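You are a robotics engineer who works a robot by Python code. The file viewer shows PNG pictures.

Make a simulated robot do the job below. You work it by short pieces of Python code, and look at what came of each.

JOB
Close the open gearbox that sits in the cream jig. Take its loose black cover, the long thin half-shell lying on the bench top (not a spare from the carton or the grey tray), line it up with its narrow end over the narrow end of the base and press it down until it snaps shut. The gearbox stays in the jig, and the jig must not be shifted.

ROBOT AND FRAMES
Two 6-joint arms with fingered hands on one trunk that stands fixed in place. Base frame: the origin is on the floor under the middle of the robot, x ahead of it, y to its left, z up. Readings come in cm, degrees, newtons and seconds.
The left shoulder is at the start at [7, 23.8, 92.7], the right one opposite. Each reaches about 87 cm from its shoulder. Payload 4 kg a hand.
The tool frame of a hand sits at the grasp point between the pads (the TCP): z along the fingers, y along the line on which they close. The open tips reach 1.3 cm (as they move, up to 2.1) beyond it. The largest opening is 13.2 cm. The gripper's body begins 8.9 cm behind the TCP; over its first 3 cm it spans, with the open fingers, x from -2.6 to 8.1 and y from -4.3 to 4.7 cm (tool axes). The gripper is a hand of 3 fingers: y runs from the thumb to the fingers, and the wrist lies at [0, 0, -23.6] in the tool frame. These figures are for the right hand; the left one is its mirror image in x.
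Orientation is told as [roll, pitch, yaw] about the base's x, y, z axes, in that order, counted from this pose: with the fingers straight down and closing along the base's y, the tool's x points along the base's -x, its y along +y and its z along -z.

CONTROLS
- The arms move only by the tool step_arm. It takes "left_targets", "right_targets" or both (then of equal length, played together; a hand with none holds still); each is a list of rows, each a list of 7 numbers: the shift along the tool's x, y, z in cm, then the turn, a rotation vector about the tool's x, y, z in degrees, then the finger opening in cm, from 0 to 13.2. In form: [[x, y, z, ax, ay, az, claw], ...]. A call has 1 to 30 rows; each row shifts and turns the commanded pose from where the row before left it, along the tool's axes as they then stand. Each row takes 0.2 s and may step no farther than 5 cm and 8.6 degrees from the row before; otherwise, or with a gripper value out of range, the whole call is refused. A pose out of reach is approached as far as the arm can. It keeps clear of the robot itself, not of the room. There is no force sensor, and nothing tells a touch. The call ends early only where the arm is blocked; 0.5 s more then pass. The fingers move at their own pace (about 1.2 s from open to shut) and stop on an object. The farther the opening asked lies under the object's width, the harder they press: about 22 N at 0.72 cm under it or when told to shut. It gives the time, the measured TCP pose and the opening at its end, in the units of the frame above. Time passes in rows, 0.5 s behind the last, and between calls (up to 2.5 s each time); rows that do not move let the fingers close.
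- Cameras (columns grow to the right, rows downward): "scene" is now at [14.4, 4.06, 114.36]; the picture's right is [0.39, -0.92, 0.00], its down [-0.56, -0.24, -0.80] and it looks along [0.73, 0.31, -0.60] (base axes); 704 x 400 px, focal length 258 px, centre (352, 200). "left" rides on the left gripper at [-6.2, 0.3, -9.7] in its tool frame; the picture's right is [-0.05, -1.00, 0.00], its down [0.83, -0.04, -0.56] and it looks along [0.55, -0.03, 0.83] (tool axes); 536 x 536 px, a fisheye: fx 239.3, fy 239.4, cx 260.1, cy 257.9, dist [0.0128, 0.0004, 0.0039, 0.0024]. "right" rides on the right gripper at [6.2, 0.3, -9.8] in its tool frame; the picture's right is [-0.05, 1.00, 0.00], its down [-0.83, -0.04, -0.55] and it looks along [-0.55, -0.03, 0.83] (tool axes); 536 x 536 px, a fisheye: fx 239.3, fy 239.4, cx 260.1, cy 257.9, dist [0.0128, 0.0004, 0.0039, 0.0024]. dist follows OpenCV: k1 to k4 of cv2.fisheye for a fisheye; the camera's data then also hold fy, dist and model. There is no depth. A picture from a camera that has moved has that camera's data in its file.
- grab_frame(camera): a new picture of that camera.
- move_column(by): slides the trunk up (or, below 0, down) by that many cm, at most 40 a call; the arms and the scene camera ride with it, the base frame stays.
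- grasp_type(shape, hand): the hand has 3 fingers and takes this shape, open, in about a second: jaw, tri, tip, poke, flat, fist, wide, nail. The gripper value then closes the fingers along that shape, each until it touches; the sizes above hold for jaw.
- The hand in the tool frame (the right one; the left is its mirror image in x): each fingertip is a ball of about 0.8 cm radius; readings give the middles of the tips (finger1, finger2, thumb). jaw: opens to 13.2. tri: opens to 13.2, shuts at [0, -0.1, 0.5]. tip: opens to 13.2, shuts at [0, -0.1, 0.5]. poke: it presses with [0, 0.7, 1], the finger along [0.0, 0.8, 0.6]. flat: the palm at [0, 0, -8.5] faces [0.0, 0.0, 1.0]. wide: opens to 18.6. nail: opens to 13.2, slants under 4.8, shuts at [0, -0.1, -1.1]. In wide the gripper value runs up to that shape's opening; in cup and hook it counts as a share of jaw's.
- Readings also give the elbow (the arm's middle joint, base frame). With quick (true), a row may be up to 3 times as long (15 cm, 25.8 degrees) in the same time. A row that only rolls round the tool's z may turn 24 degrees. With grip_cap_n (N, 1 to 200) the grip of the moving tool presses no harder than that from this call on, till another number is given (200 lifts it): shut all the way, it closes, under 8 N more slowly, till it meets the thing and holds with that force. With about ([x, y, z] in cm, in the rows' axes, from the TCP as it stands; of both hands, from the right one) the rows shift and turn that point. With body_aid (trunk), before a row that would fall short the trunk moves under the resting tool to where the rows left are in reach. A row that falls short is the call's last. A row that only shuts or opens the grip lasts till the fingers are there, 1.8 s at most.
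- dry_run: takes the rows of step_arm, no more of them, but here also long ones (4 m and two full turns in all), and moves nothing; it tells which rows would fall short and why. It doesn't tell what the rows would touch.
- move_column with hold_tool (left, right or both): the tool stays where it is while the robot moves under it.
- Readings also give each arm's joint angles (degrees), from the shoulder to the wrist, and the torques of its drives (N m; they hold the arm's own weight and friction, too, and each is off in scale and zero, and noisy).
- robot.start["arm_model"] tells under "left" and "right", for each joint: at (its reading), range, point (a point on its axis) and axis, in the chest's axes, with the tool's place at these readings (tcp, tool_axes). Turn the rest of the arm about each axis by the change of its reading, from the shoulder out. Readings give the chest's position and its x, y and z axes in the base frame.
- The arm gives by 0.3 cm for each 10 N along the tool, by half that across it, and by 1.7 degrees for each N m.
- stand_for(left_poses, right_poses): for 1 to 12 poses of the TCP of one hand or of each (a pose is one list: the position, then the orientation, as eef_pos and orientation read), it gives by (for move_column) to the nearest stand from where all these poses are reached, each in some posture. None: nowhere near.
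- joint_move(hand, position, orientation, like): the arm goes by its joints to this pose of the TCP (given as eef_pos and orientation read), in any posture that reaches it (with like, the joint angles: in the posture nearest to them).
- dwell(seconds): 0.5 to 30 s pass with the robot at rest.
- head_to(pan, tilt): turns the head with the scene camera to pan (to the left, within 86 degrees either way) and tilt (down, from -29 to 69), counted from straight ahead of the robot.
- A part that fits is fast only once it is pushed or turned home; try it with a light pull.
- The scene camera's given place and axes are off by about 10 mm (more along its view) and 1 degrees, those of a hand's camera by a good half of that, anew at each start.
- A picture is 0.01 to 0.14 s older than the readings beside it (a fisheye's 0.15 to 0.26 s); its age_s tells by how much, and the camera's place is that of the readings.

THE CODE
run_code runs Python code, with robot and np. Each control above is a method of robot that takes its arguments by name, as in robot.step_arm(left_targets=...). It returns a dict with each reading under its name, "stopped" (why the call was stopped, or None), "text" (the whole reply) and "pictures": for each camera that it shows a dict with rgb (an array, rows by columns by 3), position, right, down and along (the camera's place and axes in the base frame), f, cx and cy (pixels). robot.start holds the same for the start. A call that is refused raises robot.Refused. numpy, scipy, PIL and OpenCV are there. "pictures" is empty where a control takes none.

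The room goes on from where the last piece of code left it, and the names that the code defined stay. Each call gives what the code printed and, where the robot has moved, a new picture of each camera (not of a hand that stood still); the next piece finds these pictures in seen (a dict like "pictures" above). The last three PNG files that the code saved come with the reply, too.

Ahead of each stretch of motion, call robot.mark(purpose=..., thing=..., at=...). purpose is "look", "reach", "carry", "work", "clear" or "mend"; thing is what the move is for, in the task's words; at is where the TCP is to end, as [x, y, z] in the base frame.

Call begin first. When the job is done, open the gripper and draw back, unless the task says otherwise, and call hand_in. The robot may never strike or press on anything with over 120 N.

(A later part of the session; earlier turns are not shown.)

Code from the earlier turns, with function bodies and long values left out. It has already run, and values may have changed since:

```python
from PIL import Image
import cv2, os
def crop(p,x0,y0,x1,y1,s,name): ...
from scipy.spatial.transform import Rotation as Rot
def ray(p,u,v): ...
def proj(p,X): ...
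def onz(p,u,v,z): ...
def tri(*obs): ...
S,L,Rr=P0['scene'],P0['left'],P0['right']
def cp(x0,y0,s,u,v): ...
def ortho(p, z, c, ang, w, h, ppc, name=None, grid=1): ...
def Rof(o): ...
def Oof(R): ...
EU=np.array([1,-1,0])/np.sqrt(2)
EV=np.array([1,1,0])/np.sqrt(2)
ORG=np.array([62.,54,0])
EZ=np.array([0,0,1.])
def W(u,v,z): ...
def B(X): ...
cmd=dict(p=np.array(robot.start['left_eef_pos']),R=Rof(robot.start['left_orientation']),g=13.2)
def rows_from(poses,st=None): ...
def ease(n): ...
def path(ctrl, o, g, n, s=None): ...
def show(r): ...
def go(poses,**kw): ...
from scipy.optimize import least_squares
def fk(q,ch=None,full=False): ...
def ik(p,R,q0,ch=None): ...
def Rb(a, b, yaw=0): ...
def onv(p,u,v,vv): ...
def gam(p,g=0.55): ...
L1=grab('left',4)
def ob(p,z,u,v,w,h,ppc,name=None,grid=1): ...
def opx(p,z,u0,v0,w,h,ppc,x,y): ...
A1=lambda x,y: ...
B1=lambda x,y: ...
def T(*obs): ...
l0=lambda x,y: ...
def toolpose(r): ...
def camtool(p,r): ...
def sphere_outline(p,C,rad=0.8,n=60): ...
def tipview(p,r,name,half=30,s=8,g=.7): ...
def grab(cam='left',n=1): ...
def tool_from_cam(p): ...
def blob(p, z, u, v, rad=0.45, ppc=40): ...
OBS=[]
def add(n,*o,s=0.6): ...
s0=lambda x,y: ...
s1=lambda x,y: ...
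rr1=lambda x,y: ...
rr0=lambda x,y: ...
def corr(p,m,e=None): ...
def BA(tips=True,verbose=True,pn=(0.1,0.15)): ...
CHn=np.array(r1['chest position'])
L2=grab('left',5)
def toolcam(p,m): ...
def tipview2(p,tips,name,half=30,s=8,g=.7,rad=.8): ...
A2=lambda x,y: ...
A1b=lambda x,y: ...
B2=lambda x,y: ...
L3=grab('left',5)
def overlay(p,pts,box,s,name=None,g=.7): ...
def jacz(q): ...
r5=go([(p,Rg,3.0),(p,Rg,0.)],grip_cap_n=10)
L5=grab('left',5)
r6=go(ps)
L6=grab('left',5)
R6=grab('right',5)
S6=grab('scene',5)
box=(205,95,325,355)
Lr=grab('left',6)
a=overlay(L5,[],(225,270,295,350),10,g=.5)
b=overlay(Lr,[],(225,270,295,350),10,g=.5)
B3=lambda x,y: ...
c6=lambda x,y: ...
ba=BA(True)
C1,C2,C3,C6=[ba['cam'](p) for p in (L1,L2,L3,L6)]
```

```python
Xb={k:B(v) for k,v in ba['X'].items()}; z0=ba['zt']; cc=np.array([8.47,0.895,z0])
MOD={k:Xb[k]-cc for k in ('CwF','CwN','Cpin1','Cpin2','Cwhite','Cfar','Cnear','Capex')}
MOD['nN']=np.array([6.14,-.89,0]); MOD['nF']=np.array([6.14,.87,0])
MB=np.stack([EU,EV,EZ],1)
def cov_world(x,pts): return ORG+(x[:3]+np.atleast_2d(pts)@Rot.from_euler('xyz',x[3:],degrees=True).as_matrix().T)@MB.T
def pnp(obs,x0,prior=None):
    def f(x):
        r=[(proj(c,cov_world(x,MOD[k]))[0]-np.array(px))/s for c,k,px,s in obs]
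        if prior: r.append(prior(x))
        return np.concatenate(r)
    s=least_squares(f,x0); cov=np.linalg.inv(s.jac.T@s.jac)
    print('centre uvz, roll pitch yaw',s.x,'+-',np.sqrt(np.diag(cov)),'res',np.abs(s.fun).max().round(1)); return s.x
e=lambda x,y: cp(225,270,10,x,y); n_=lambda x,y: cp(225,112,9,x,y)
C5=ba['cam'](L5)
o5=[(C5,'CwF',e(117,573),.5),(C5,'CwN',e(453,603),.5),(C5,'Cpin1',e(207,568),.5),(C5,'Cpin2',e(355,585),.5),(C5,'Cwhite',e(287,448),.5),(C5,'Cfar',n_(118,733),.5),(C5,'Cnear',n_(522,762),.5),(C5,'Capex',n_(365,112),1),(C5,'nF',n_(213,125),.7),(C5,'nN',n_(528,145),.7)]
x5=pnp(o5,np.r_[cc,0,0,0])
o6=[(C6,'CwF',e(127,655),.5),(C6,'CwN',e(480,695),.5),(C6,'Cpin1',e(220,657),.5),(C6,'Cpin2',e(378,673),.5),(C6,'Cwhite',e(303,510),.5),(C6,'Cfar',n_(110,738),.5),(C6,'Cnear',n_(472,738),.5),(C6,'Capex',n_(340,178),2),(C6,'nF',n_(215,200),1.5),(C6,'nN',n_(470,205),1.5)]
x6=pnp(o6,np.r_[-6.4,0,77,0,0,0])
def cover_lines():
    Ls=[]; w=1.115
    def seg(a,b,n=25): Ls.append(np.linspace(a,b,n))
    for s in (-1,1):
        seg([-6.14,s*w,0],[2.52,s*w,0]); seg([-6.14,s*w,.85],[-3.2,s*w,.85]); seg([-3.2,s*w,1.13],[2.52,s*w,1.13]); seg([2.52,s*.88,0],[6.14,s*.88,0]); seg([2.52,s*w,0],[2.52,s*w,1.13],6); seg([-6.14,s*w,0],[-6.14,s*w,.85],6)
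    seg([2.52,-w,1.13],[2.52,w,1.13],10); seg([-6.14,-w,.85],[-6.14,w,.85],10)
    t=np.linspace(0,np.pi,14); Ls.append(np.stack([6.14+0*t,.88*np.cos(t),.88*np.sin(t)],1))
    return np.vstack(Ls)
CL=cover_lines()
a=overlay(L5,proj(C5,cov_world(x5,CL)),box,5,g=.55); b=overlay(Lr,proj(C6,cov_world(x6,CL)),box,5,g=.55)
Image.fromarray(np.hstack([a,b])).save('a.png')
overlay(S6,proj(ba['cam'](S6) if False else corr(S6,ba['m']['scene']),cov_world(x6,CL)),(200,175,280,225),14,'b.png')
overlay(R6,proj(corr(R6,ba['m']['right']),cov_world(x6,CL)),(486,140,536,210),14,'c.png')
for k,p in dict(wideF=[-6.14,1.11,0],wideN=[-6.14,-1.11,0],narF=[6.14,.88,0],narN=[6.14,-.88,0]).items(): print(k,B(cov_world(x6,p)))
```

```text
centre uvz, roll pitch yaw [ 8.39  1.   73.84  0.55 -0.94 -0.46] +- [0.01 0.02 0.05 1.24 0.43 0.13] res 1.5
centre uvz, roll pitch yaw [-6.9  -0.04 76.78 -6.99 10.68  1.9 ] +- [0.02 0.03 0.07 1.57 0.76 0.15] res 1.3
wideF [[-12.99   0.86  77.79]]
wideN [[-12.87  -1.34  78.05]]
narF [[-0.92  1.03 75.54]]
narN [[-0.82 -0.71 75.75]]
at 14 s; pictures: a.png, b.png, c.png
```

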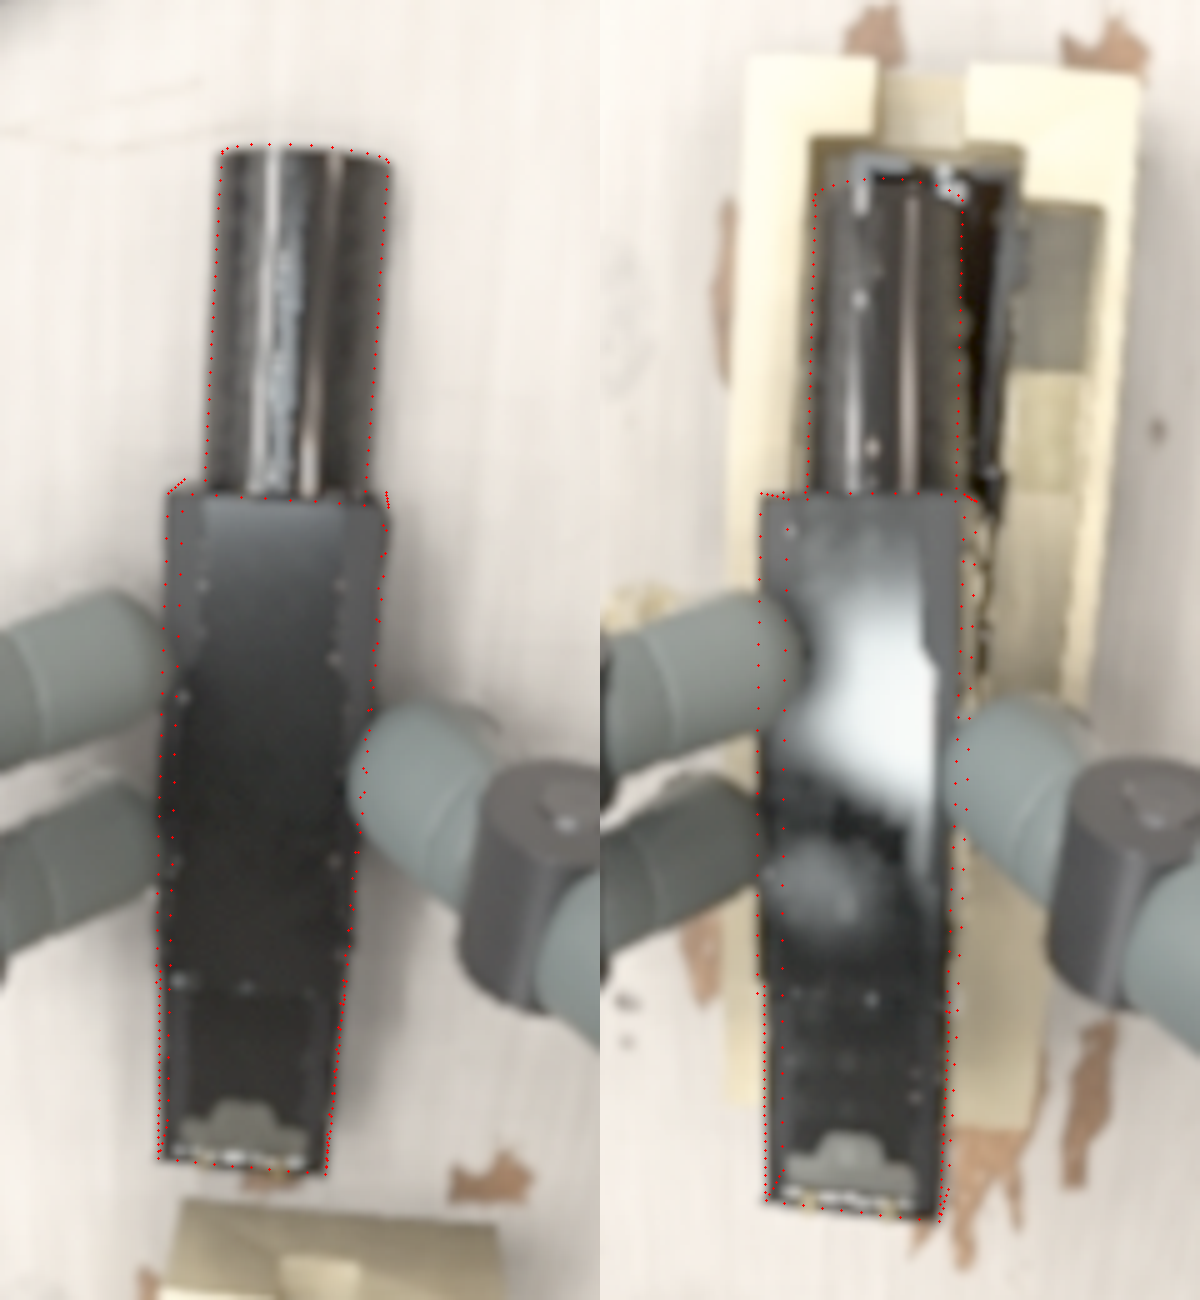

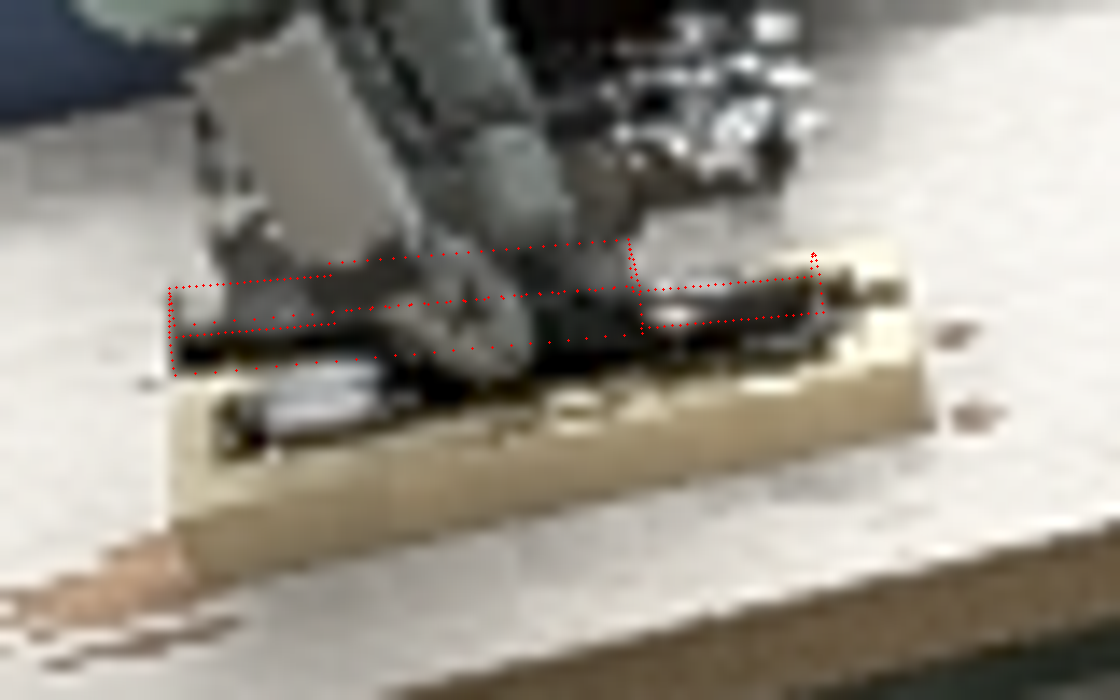

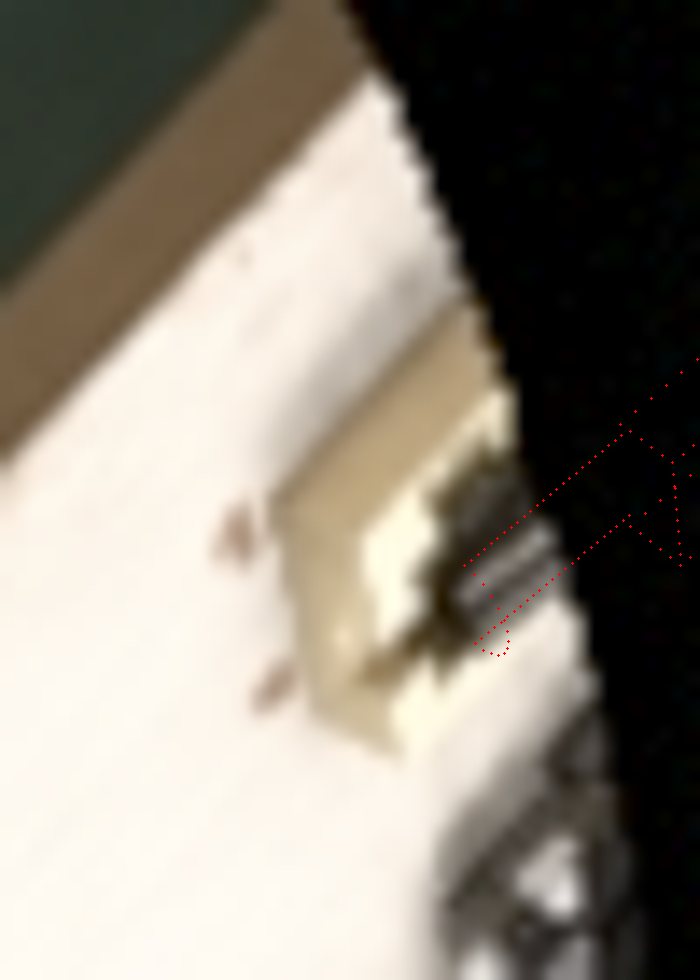

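```python
for nm,px in dict(baseEndFar=n_(277,122),baseEndNear=n_(578,152),nearRimStep=n_(545,700)).items(): print(nm,B(onz(C6,*px,75.75)))
def covT(x): return ORG+MB@x[:3], MB@Rot.from_euler('xyz',x[3:],degrees=True).as_matrix()
def handfor(xnow,xnew,st=None):
    st=st or cmd; p0,Q0=covT(xnow); p1,Q1=covT(xnew); D=Q1@Q0.T
    return p1+D@(st['p']-p0), D@st['R']
xs=np.array([-6.45,-0.065,75.75,0,0,-0.76])
# tips in the fit's frame, through the camera pose
def tool_fit(C):
    tc=toolcam(L,ba['m']['left']); M=np.stack([C['right'],C['down'],C['along']],1); Mt=np.stack([tc['right'],tc['down'],tc['along']],1); Q=M@Mt.T
    return C['position']-Q@tc['position'],Q
for C,x,r in ((C5,x5,r5),(C6,x6,r6)):
    P,Q=tool_fit(C); p0,Q0=covT(x); print('tool',B(P),'tips in cover frame',((P+np.array(r['left_fingertips'])@Q.T-p0)@Q0).round(2).tolist())
x6u=x6.copy(); x6u[3]=-6.5
p,Q=handfor(x6u,xs+[0,0,.4,0,0,0]); print(B(p),Oof(Q),ik(p,Q,r6['left_joint angles'],CHn))
```

```text
baseEndFar [-0.29  0.58 75.75]
baseEndNear [-0.39 -1.37 75.75]
nearRimStep [-4.09 -1.37 75.75]
tool [ 7.98  0.95 75.45] tips in cover frame [[0.8, 1.82, 1.5], [-1.48, 1.76, 0.99], [-0.27, -1.76, 1.17]]
tool [-7.1  -0.04 78.64] tips in cover frame [[0.76, 1.24, 2.18], [-1.4, 1.71, 1.2], [-0.44, -1.8, 1.17]]
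[-6.98 -0.3  77.98] [ 12.22 -21.58 -51.81] (array([  37.59,   56.31,    0.  ,   68.74, -117.92,   94.75, -154.75]), np.float64(6.058956050919536e-14))
at 14 s; pictures: none, as the robot has not moved
```

```python
x6u=x6.copy(); x6u[3]=-6.0; x6u[4]=10.3
xa=np.array([-6.45,-0.10,75.75+0.45,0,0,-0.9])
ps=[]
for e_,lift in zip(ease(6),[.22,.3,.28,.18,.06,0]):
    x=x6u+(xa-x6u)*e_; x[2]+=lift
    p,Q=handfor(x6u,x); ps.append((p,Q,0.)); print(B(cov_world(x,[[6.14,0,0],[-6.14,0,0]])).tolist())
robot.mark(purpose='mend',thing='loose black cover',at=[float(v) for v in ps[-1][0]])
r7=go(ps)
```

```text
[[-0.7959659014017681, 0.12601761455618843, 75.95576458986483], [-12.911469344807836, -0.2146402077889573, 77.92982856068508]]
[[-0.6866547522319526, 0.06317282783291216, 76.12617814696712], [-12.861391221260197, -0.17378153567378013, 77.7130129018578]]
[[-0.5597730227934062, -0.015879743862055287, 76.21990119621896], [-12.789738635120216, -0.12211473556513515, 77.32219664111625]]
[[-0.4432324648938487, -0.09549350312174514, 76.23449274466346], [-12.70774487744126, -0.0698867478917739, 76.85051188118204]]
[[-0.3571775877447065, -0.15959998318002258, 76.2068597605452], [-12.63441048187294, -0.027766382441600408, 76.4317427635753]]
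[[-0.31075747656260433, -0.19644292829457635, 76.2], [-12.589242523437393, -0.0035570717054233436, 76.2]]
t 16.3 stopped None | uvz [-6.97 -0.15 77.88] cmd [-6.96 -0.32 78.03] ori [11.7, -21.3, -51.8] open 2.05
  tips [[-1.24, 1.52, 0.52], [1.2, 1.75, 0.53], [-0.03, -1.67, 0.31]] q [38.1, 56.1, 0.0, 68.7, -118.3, 95.4, -154.8] tau [11.84, 11.02, 0.92, 4.43, 0.24, -0.26, 0.17]
at 16 s; pictures: scene, left
```

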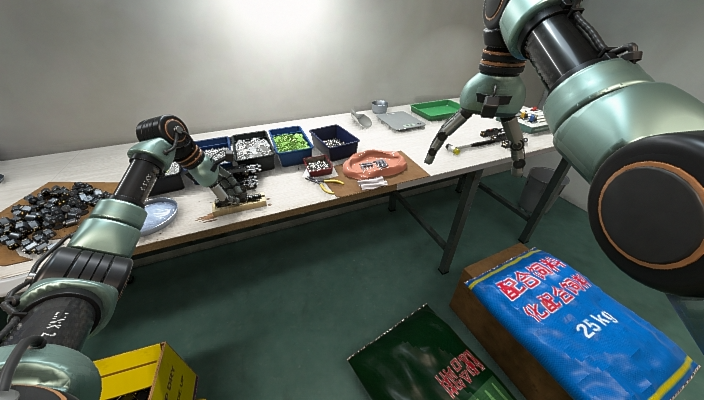

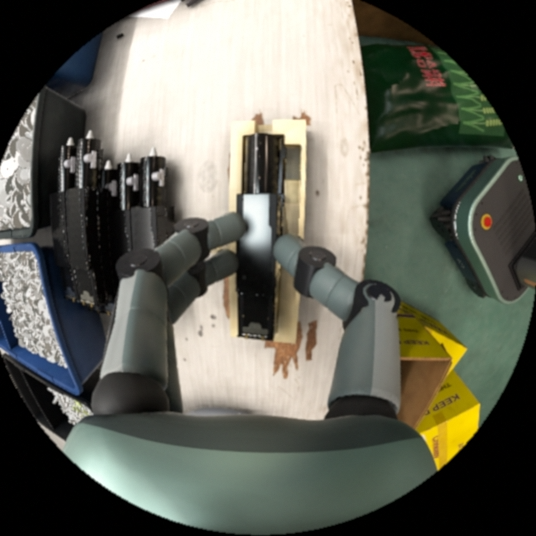

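```python
L7=grab('left',6); R7=grab('right',5); S7=grab('scene',5); C7=ba['cam'](L7)
a=overlay(Lr,[],(222,108,312,212),8,g=.5); b=overlay(L7,[],(222,108,312,212),8,g=.5)
Image.fromarray(np.hstack([a,b])).save('a.png')
a=overlay(Lr,[],(222,275,312,355),8,g=.5); b=overlay(L7,[],(222,275,312,355),8,g=.5)
Image.fromarray(np.hstack([a,b])).save('b.png')
a=overlay(S7,[],(200,175,280,225),14); b=overlay(R7,[],(506,160,536,210),14)
Image.fromarray(np.hstack([a,b])).save('c.png')
```

```text
at 16 s; pictures: a.png, b.png, c.png
```

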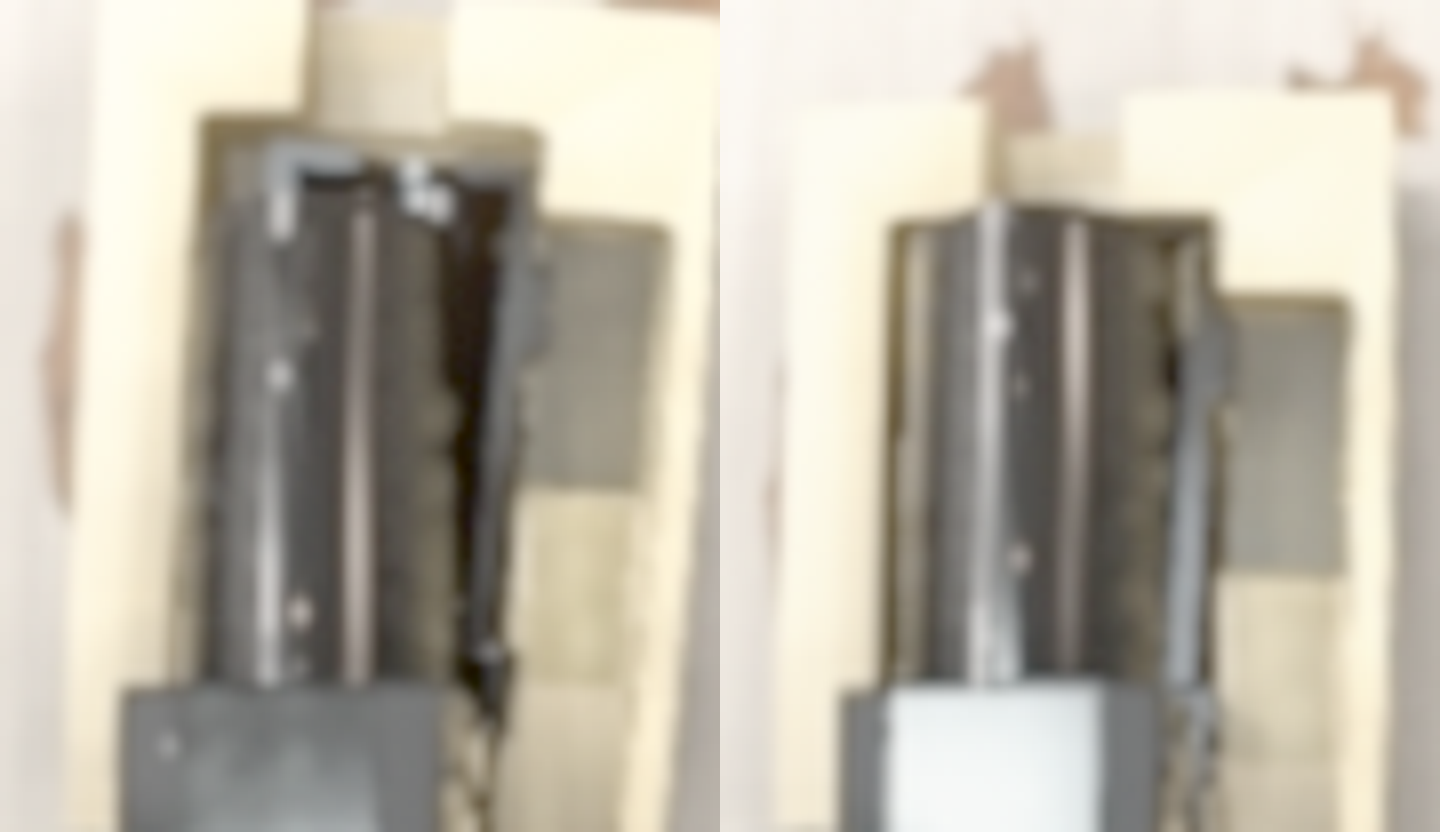

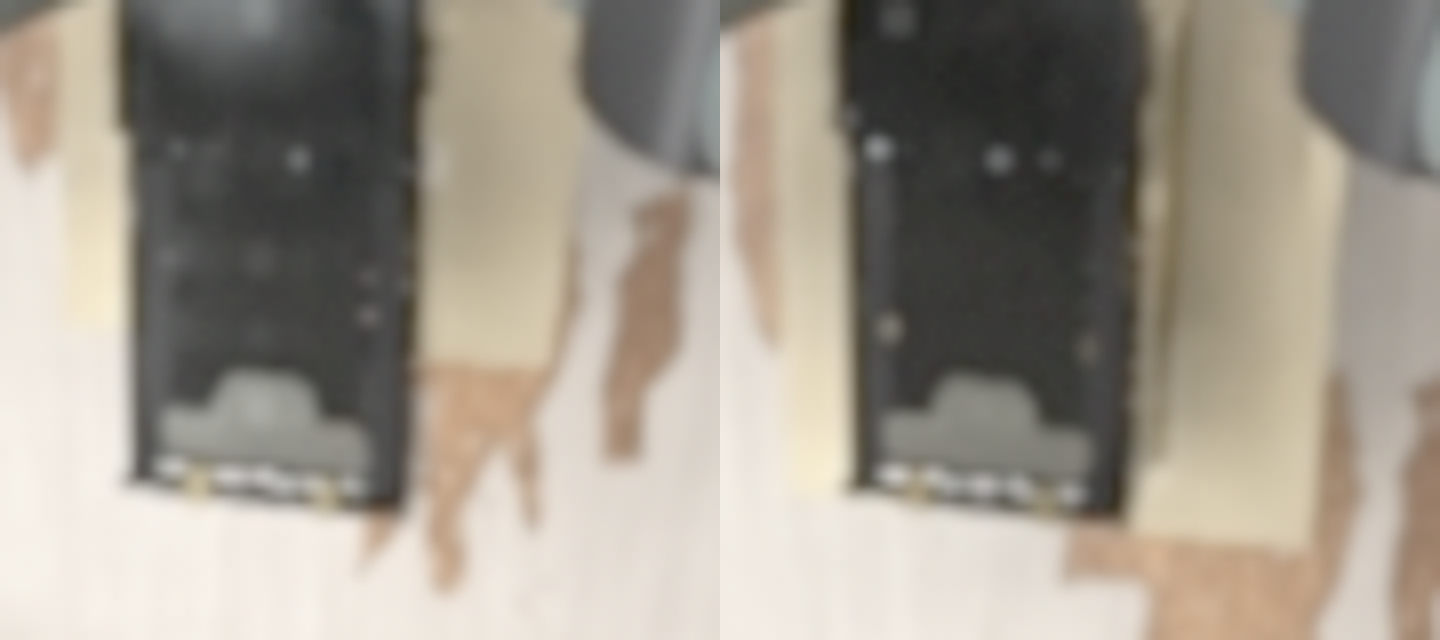

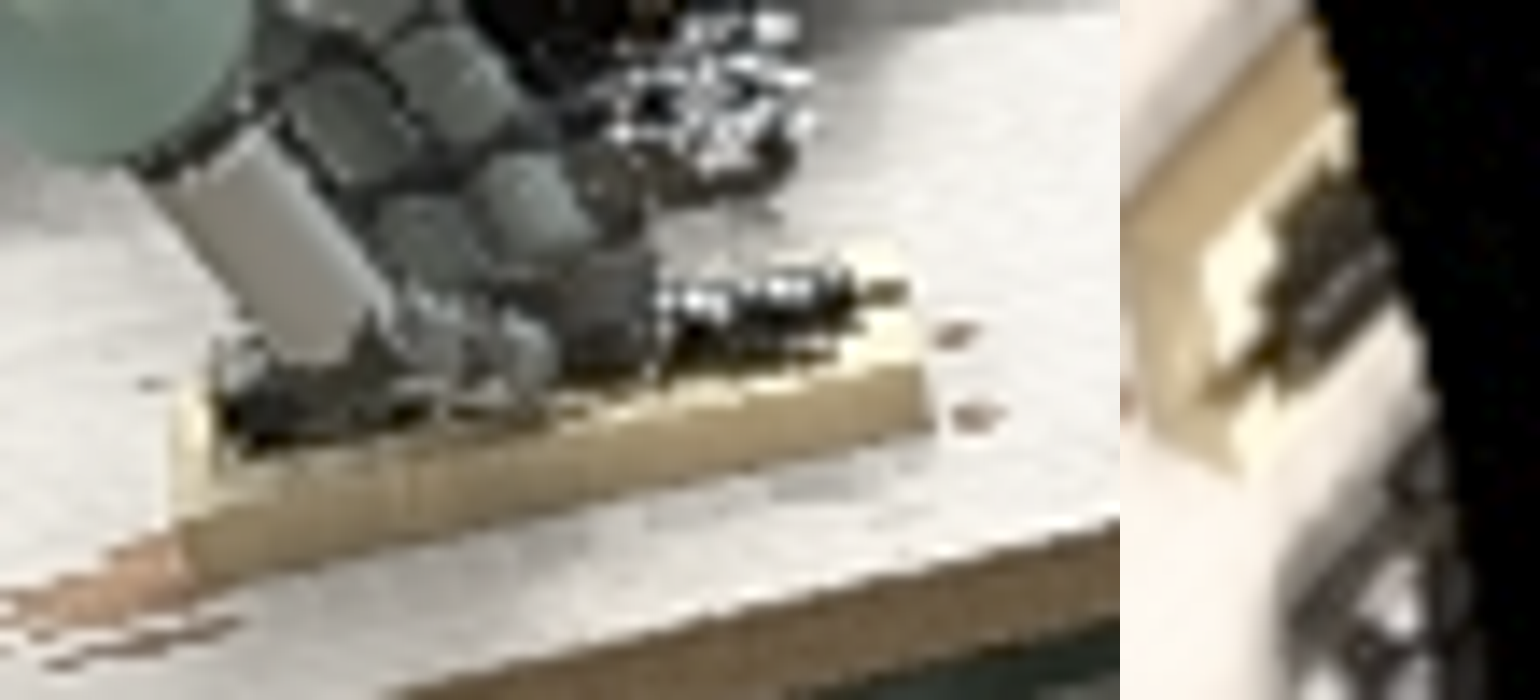

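```python
n7=lambda x,y: cp(222,108,8,x-720,y); e7=lambda x,y: cp(222,275,8,x-720,y)
add('JFR',(L7,n7(792,105)),s=.6); add('JNR',(L7,n7(1392,88)),s=.4); add('JpFR',(L7,n7(887,224)),s=.3); add('JpNR',(L7,n7(1221,213)),s=.3)
add('Jnotch',(L7,n7(1354,296)),s=.4); add('JNL',(L7,e7(1310,549)),s=.4); add('JpNL',(L7,e7(1166,465)),s=.6); add('JFL',(L7,e7(795,490)),s=.8)
for k in ('s1','s2','s3','s4','s5','s6'):
    u,v,z=B(ba['X']['T'+k]); px=blob(C7,z,u,v,rad=.45); print(k,px-proj(C7,ba['X']['T'+k])[0]); add('T'+k,(L7,px),s=0.3)
ba=BA(True,False); C1,C2,C3,C6,C7=[ba['cam'](p) for p in (L1,L2,L3,L6,L7)]
Xb={k:B(v) for k,v in ba['X'].items()}
for k in ('JpFL','JpFR','JpNL','JpNR','Bend','Mdot'): print(k,Xb[k], proj(C7,ba['X'][k]))
o7=[(C7,'CwF',e7(843,492),.5),(C7,'CwN',e7(1125,523),.5),(C7,'Cpin1',e7(917,488),.5),(C7,'Cpin2',e7(1046,501),.5),(C7,'Cwhite',e7(985,374),.5),(C7,'Cfar',n7(840,690),.5),(C7,'Cnear',n7(1161,690),.5),(C7,'Capex',n7(1035,203),.7),(C7,'nF',n7(932,226),1.),(C7,'nN',n7(1175,232),1.5)]
x7=pnp(o7,xa)
zj=ba['zj']; xs=np.r_[np.mean([Xb[k][:2] for k in ('JpFL','JpFR','JpNL','JpNR')],0),zj+.15,0,0,-.76]; print('seat',xs)
BL=CL[np.abs(CL[:,2])<1e-6]
a=overlay(L7,proj(C7,cov_world(x7,CL)),box,5,g=.55); b=overlay(L7,proj(C7,cov_world(xs,BL)),box,5,g=.55)
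Image.fromarray(np.hstack([a,b])).save('a.png')
a=overlay(Lr,proj(C6,cov_world(xs,BL)),(222,108,312,212),8,g=.5); b=overlay(L2,proj(C2,cov_world(xs,BL)),(235,195,315,299),8,g=.45)
Image.fromarray(np.hstack([a,b])).save('b.png')
overlay(L1,proj(C1,cov_world(xs,BL)),(230,145,300,300),8,'c.png',g=.45)
```

```text
s1 [-1.9  -0.58]
s2 [-1.95 -0.8 ]
s3 [-1.92 -0.91]
s4 [-1.77 -1.12]
s5 [-1.73 -1.1 ]
s6 [-1.3  -2.76]
cost 46.4 table 73.74 +- 0.16 jig 75.68 {'left': array([ 0.23,  0.01, -0.94, -0.27, -0.32, -0.2 ]), 'right': array([ 0.05, -0.05, -0.32,  0.15,  0.13,  0.09]), 'scene': array([-0.13,  0.13,  0.39, -0.3 ,  0.18,  0.2 ])}
JpFL [-12.79   1.25  75.68] [[240.82 328.76]]
JpFR [-0.02  1.11 75.68] [[242.56 135.35]]
JpNL [-12.83  -1.26  75.68] [[276.67 332.56]]
JpNR [-0.04 -1.44 75.68] [[283.75 134.09]]
Bend [-0.27 -0.27 75.83] [[264.15 137.33]]
Mdot [-9.84 -0.06 76.24] [[258.08 293.31]]
centre uvz, roll pitch yaw [-6.39 -0.1  76.11 -0.65  1.66 -0.69] +- [0.01 0.03 0.04 1.5  0.59 0.16] res 1.5
seat [-6.42 -0.09 75.83  0.    0.   -0.76]
at 16 s; pictures: a.png, b.png, c.png
```

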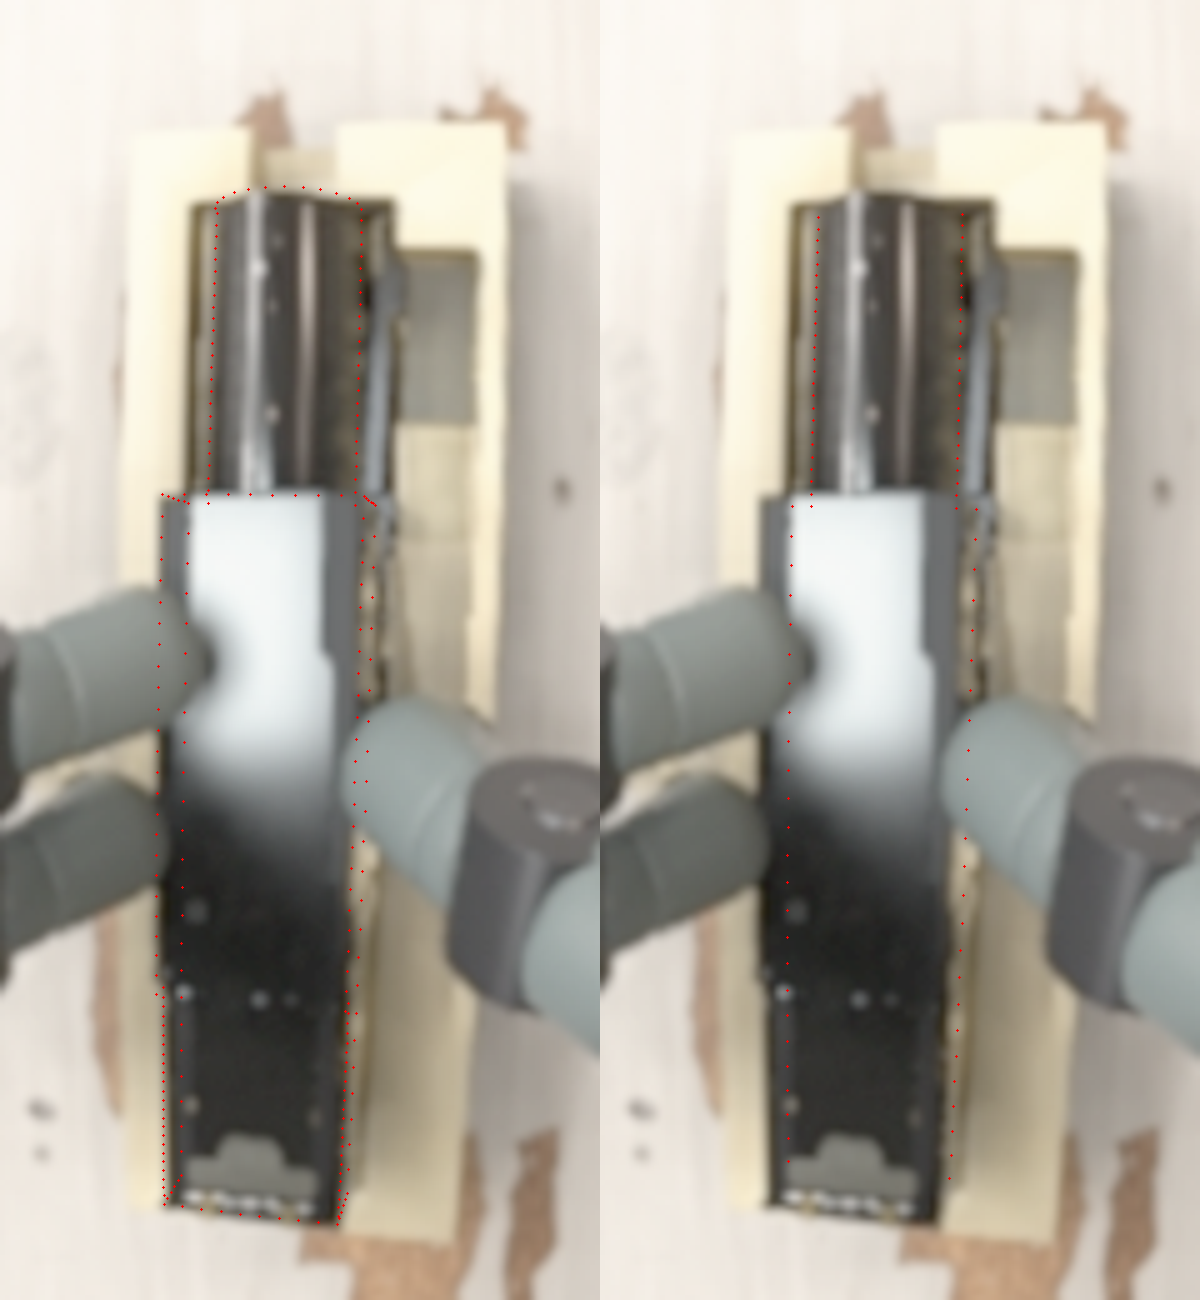

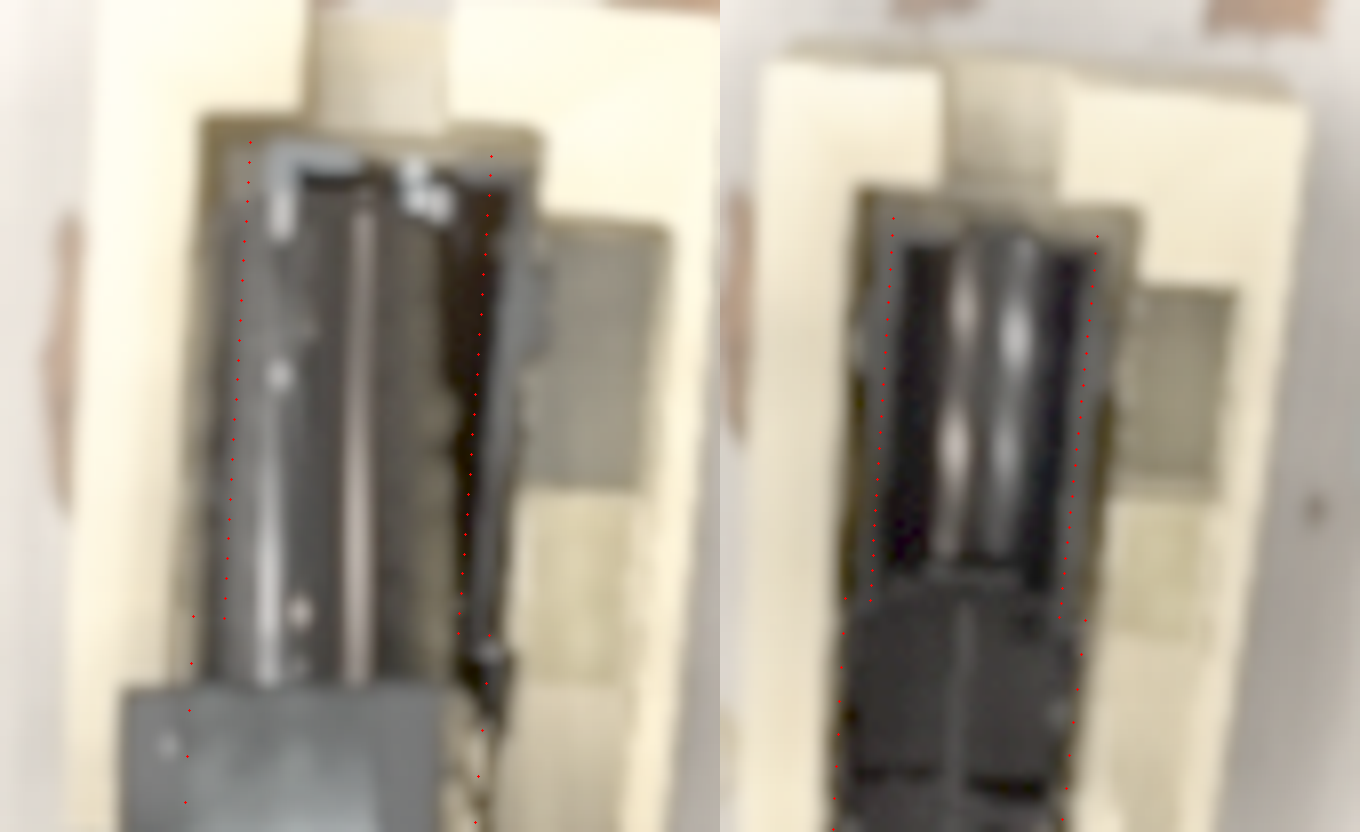

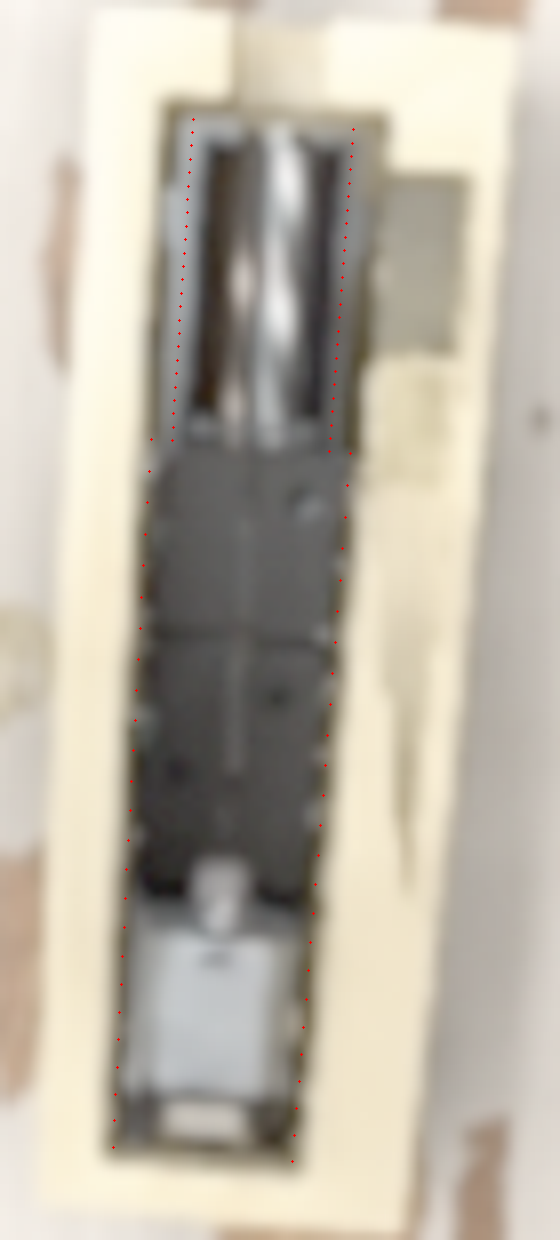

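```python
ims=[ob(gam(c,.5),75.83,-6.4,-0.3,15,4.4,96) for c in (C1,C2)]
Image.fromarray(np.vstack(ims)).save('a.png')
ims=[ob(gam(c,.5),75.83,-6.4,-0.3,15,4.4,96) for c in (C6,C7)]
Image.fromarray(np.vstack(ims)).save('b.png')
import matplotlib; matplotlib.use('Agg'); import matplotlib.pyplot as plt
def prof(c,u0,u1,z,vs):
    us=np.linspace(u0,u1,12); X=np.array([[W(u,v,z) for u in us] for v in vs]); m=proj(c,X.reshape(-1,3)).reshape(len(vs),-1,2).astype(np.float32)
    return cv2.remap(c['rgb'],m[...,0],m[...,1],cv2.INTER_CUBIC).astype(float).mean((1,2))
vs=np.arange(-2,1.8,.02); fig,ax=plt.subplots(3,1,figsize=(13,11))
for a_,(u0,u1) in zip(ax,[(-.6,-.42),(-1.5,-1.0),(-3.3,-2.3)]):
    for c,n in ((C1,'L1'),(C2,'L2'),(C6,'L6'),(C7,'L7')): a_.plot(vs,prof(c,u0,u1,75.83,vs)**.5,label=n)
    a_.legend(); a_.grid(); a_.set_xticks(np.arange(-2,1.8,.2)); a_.set_title(str((u0,u1)))
plt.tight_layout(); plt.savefig('c.png'); print([B(c['position']) for c in (C1,C2,C6,C7)])
```

```text
Traceback (most recent call last):
  File "code33", line 6, in <module>
    import matplotlib; matplotlib.use('Agg'); import matplotlib.pyplot as plt
    ^^^^^^^^^^^^^^^^^
ModuleNotFoundError: No module named 'matplotlib'
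at 16 s; pictures: a.png, b.png
```

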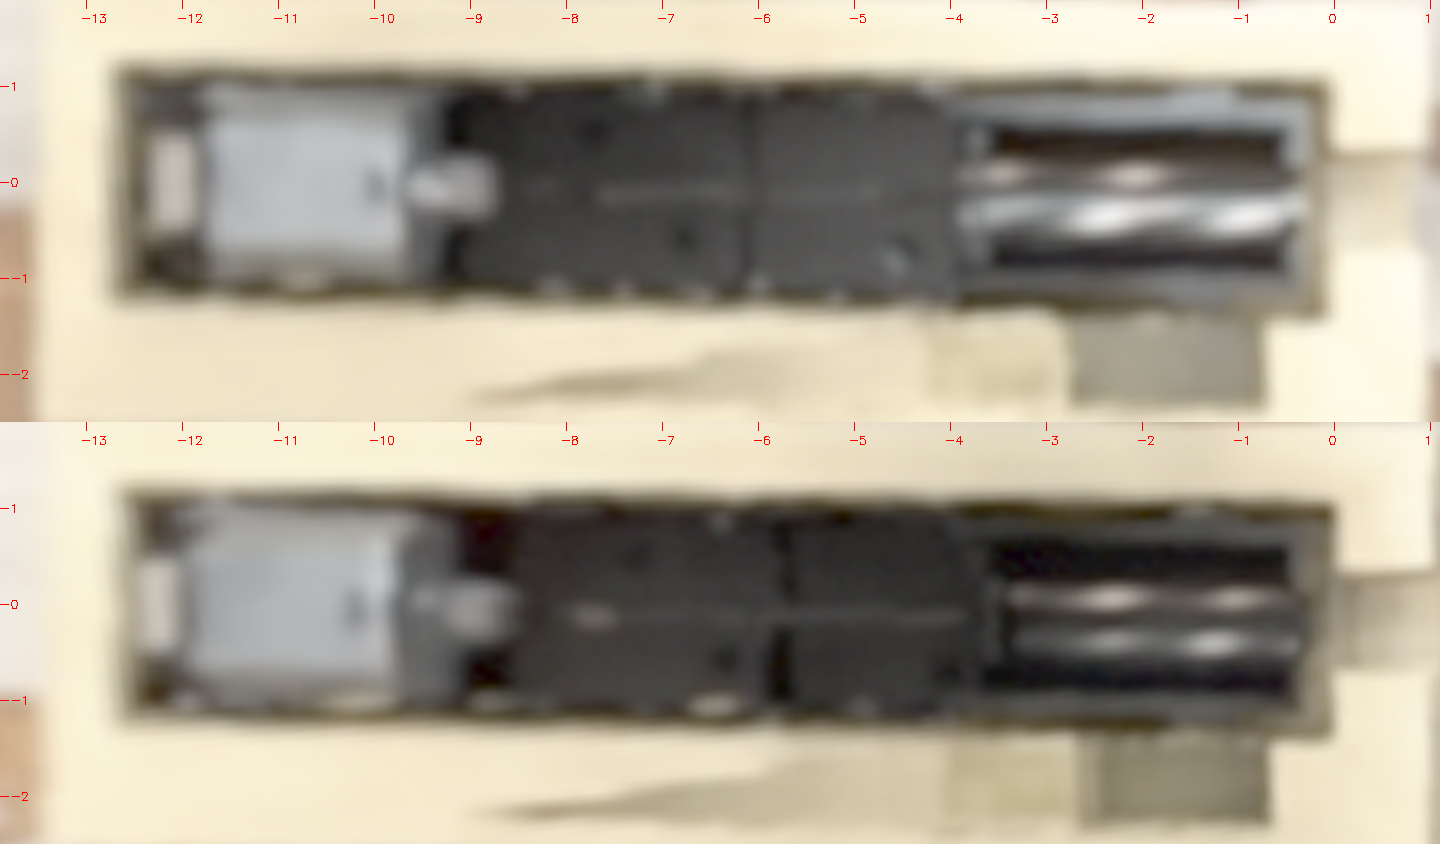

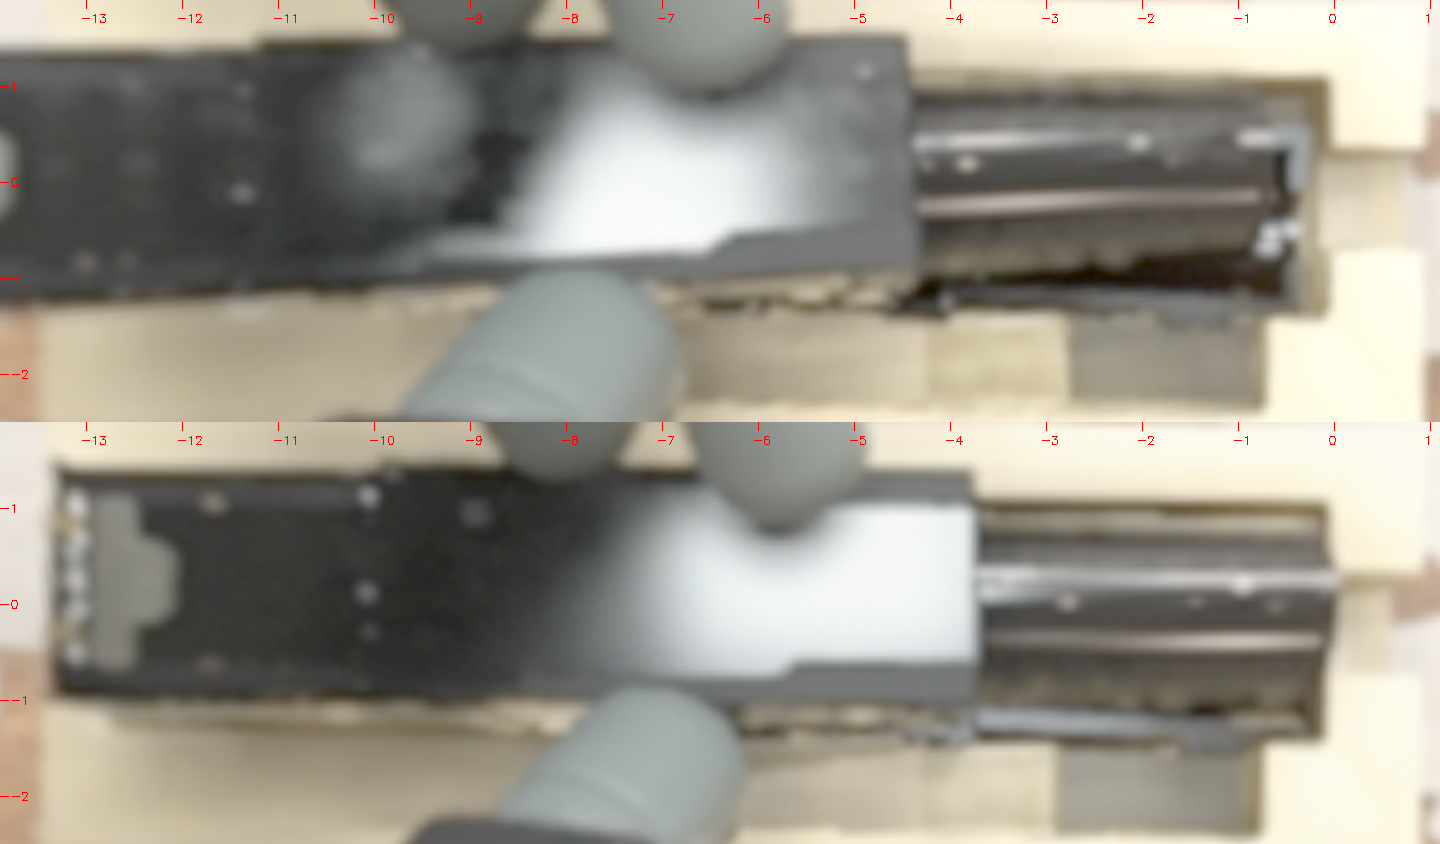

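```python
xt=np.array([-6.42,-0.18,75.78,0,0,-1.65])
x7u=x7.copy(); x7u[3]=-0.3; x7u[4]=1.8
ps=[]
for e_,ez in zip([.55,1,1],[.1,.5,1]):
    x=x7u+(xt-x7u)*e_; x[2]=x7u[2]+(xt[2]-x7u[2])*ez
    p,Q=handfor(x7u,x); ps.append((p,Q,0.))
robot.mark(purpose='carry',thing='loose black cover',at=[float(v) for v in ps[-1][0]])
r8=go(ps)
```

```text
t 17.4 stopped None | uvz [-7.03 -0.27 77.8 ] cmd [-7.06 -0.4  77.68] ori [12.0, -23.0, -52.7] open 1.98
  tips [[-1.19, 1.51, 0.45], [1.2, 1.75, 0.53], [-0.03, -1.67, 0.31]] q [36.9, 57.1, 0.0, 68.3, -115.4, 93.8, -155.8] tau [10.77, 10.53, 0.91, 3.48, -0.1, -0.02, 0.14]
at 17 s; pictures: scene
```

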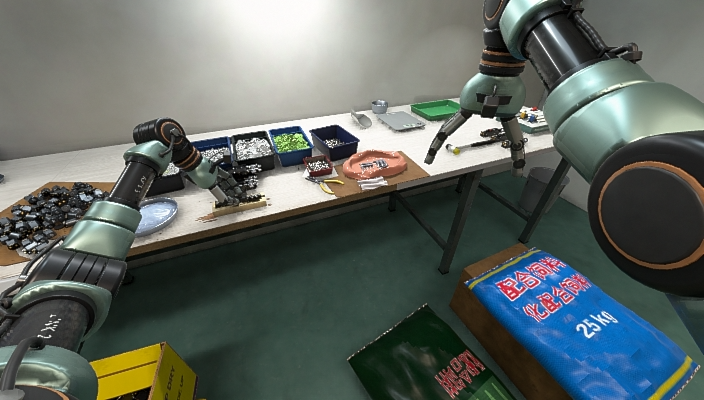

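```python
L8=grab('left',6); R8=grab('right',5); S8=grab('scene',5); C8=ba['cam'](L8)
a=overlay(L7,[],(222,108,312,212),8,g=.5); b=overlay(L8,[],(222,108,312,212),8,g=.5)
Image.fromarray(np.hstack([a,b])).save('a.png')
a=overlay(L7,[],(222,275,312,355),8,g=.5); b=overlay(L8,[],(222,275,312,355),8,g=.5)
Image.fromarray(np.hstack([a,b])).save('b.png')
a=overlay(S8,[],(200,175,280,225),14); b=overlay(R8,[],(506,160,536,210),14)
Image.fromarray(np.hstack([a,b])).save('c.png')
```

```text
at 17 s; pictures: a.png, b.png, c.png
```

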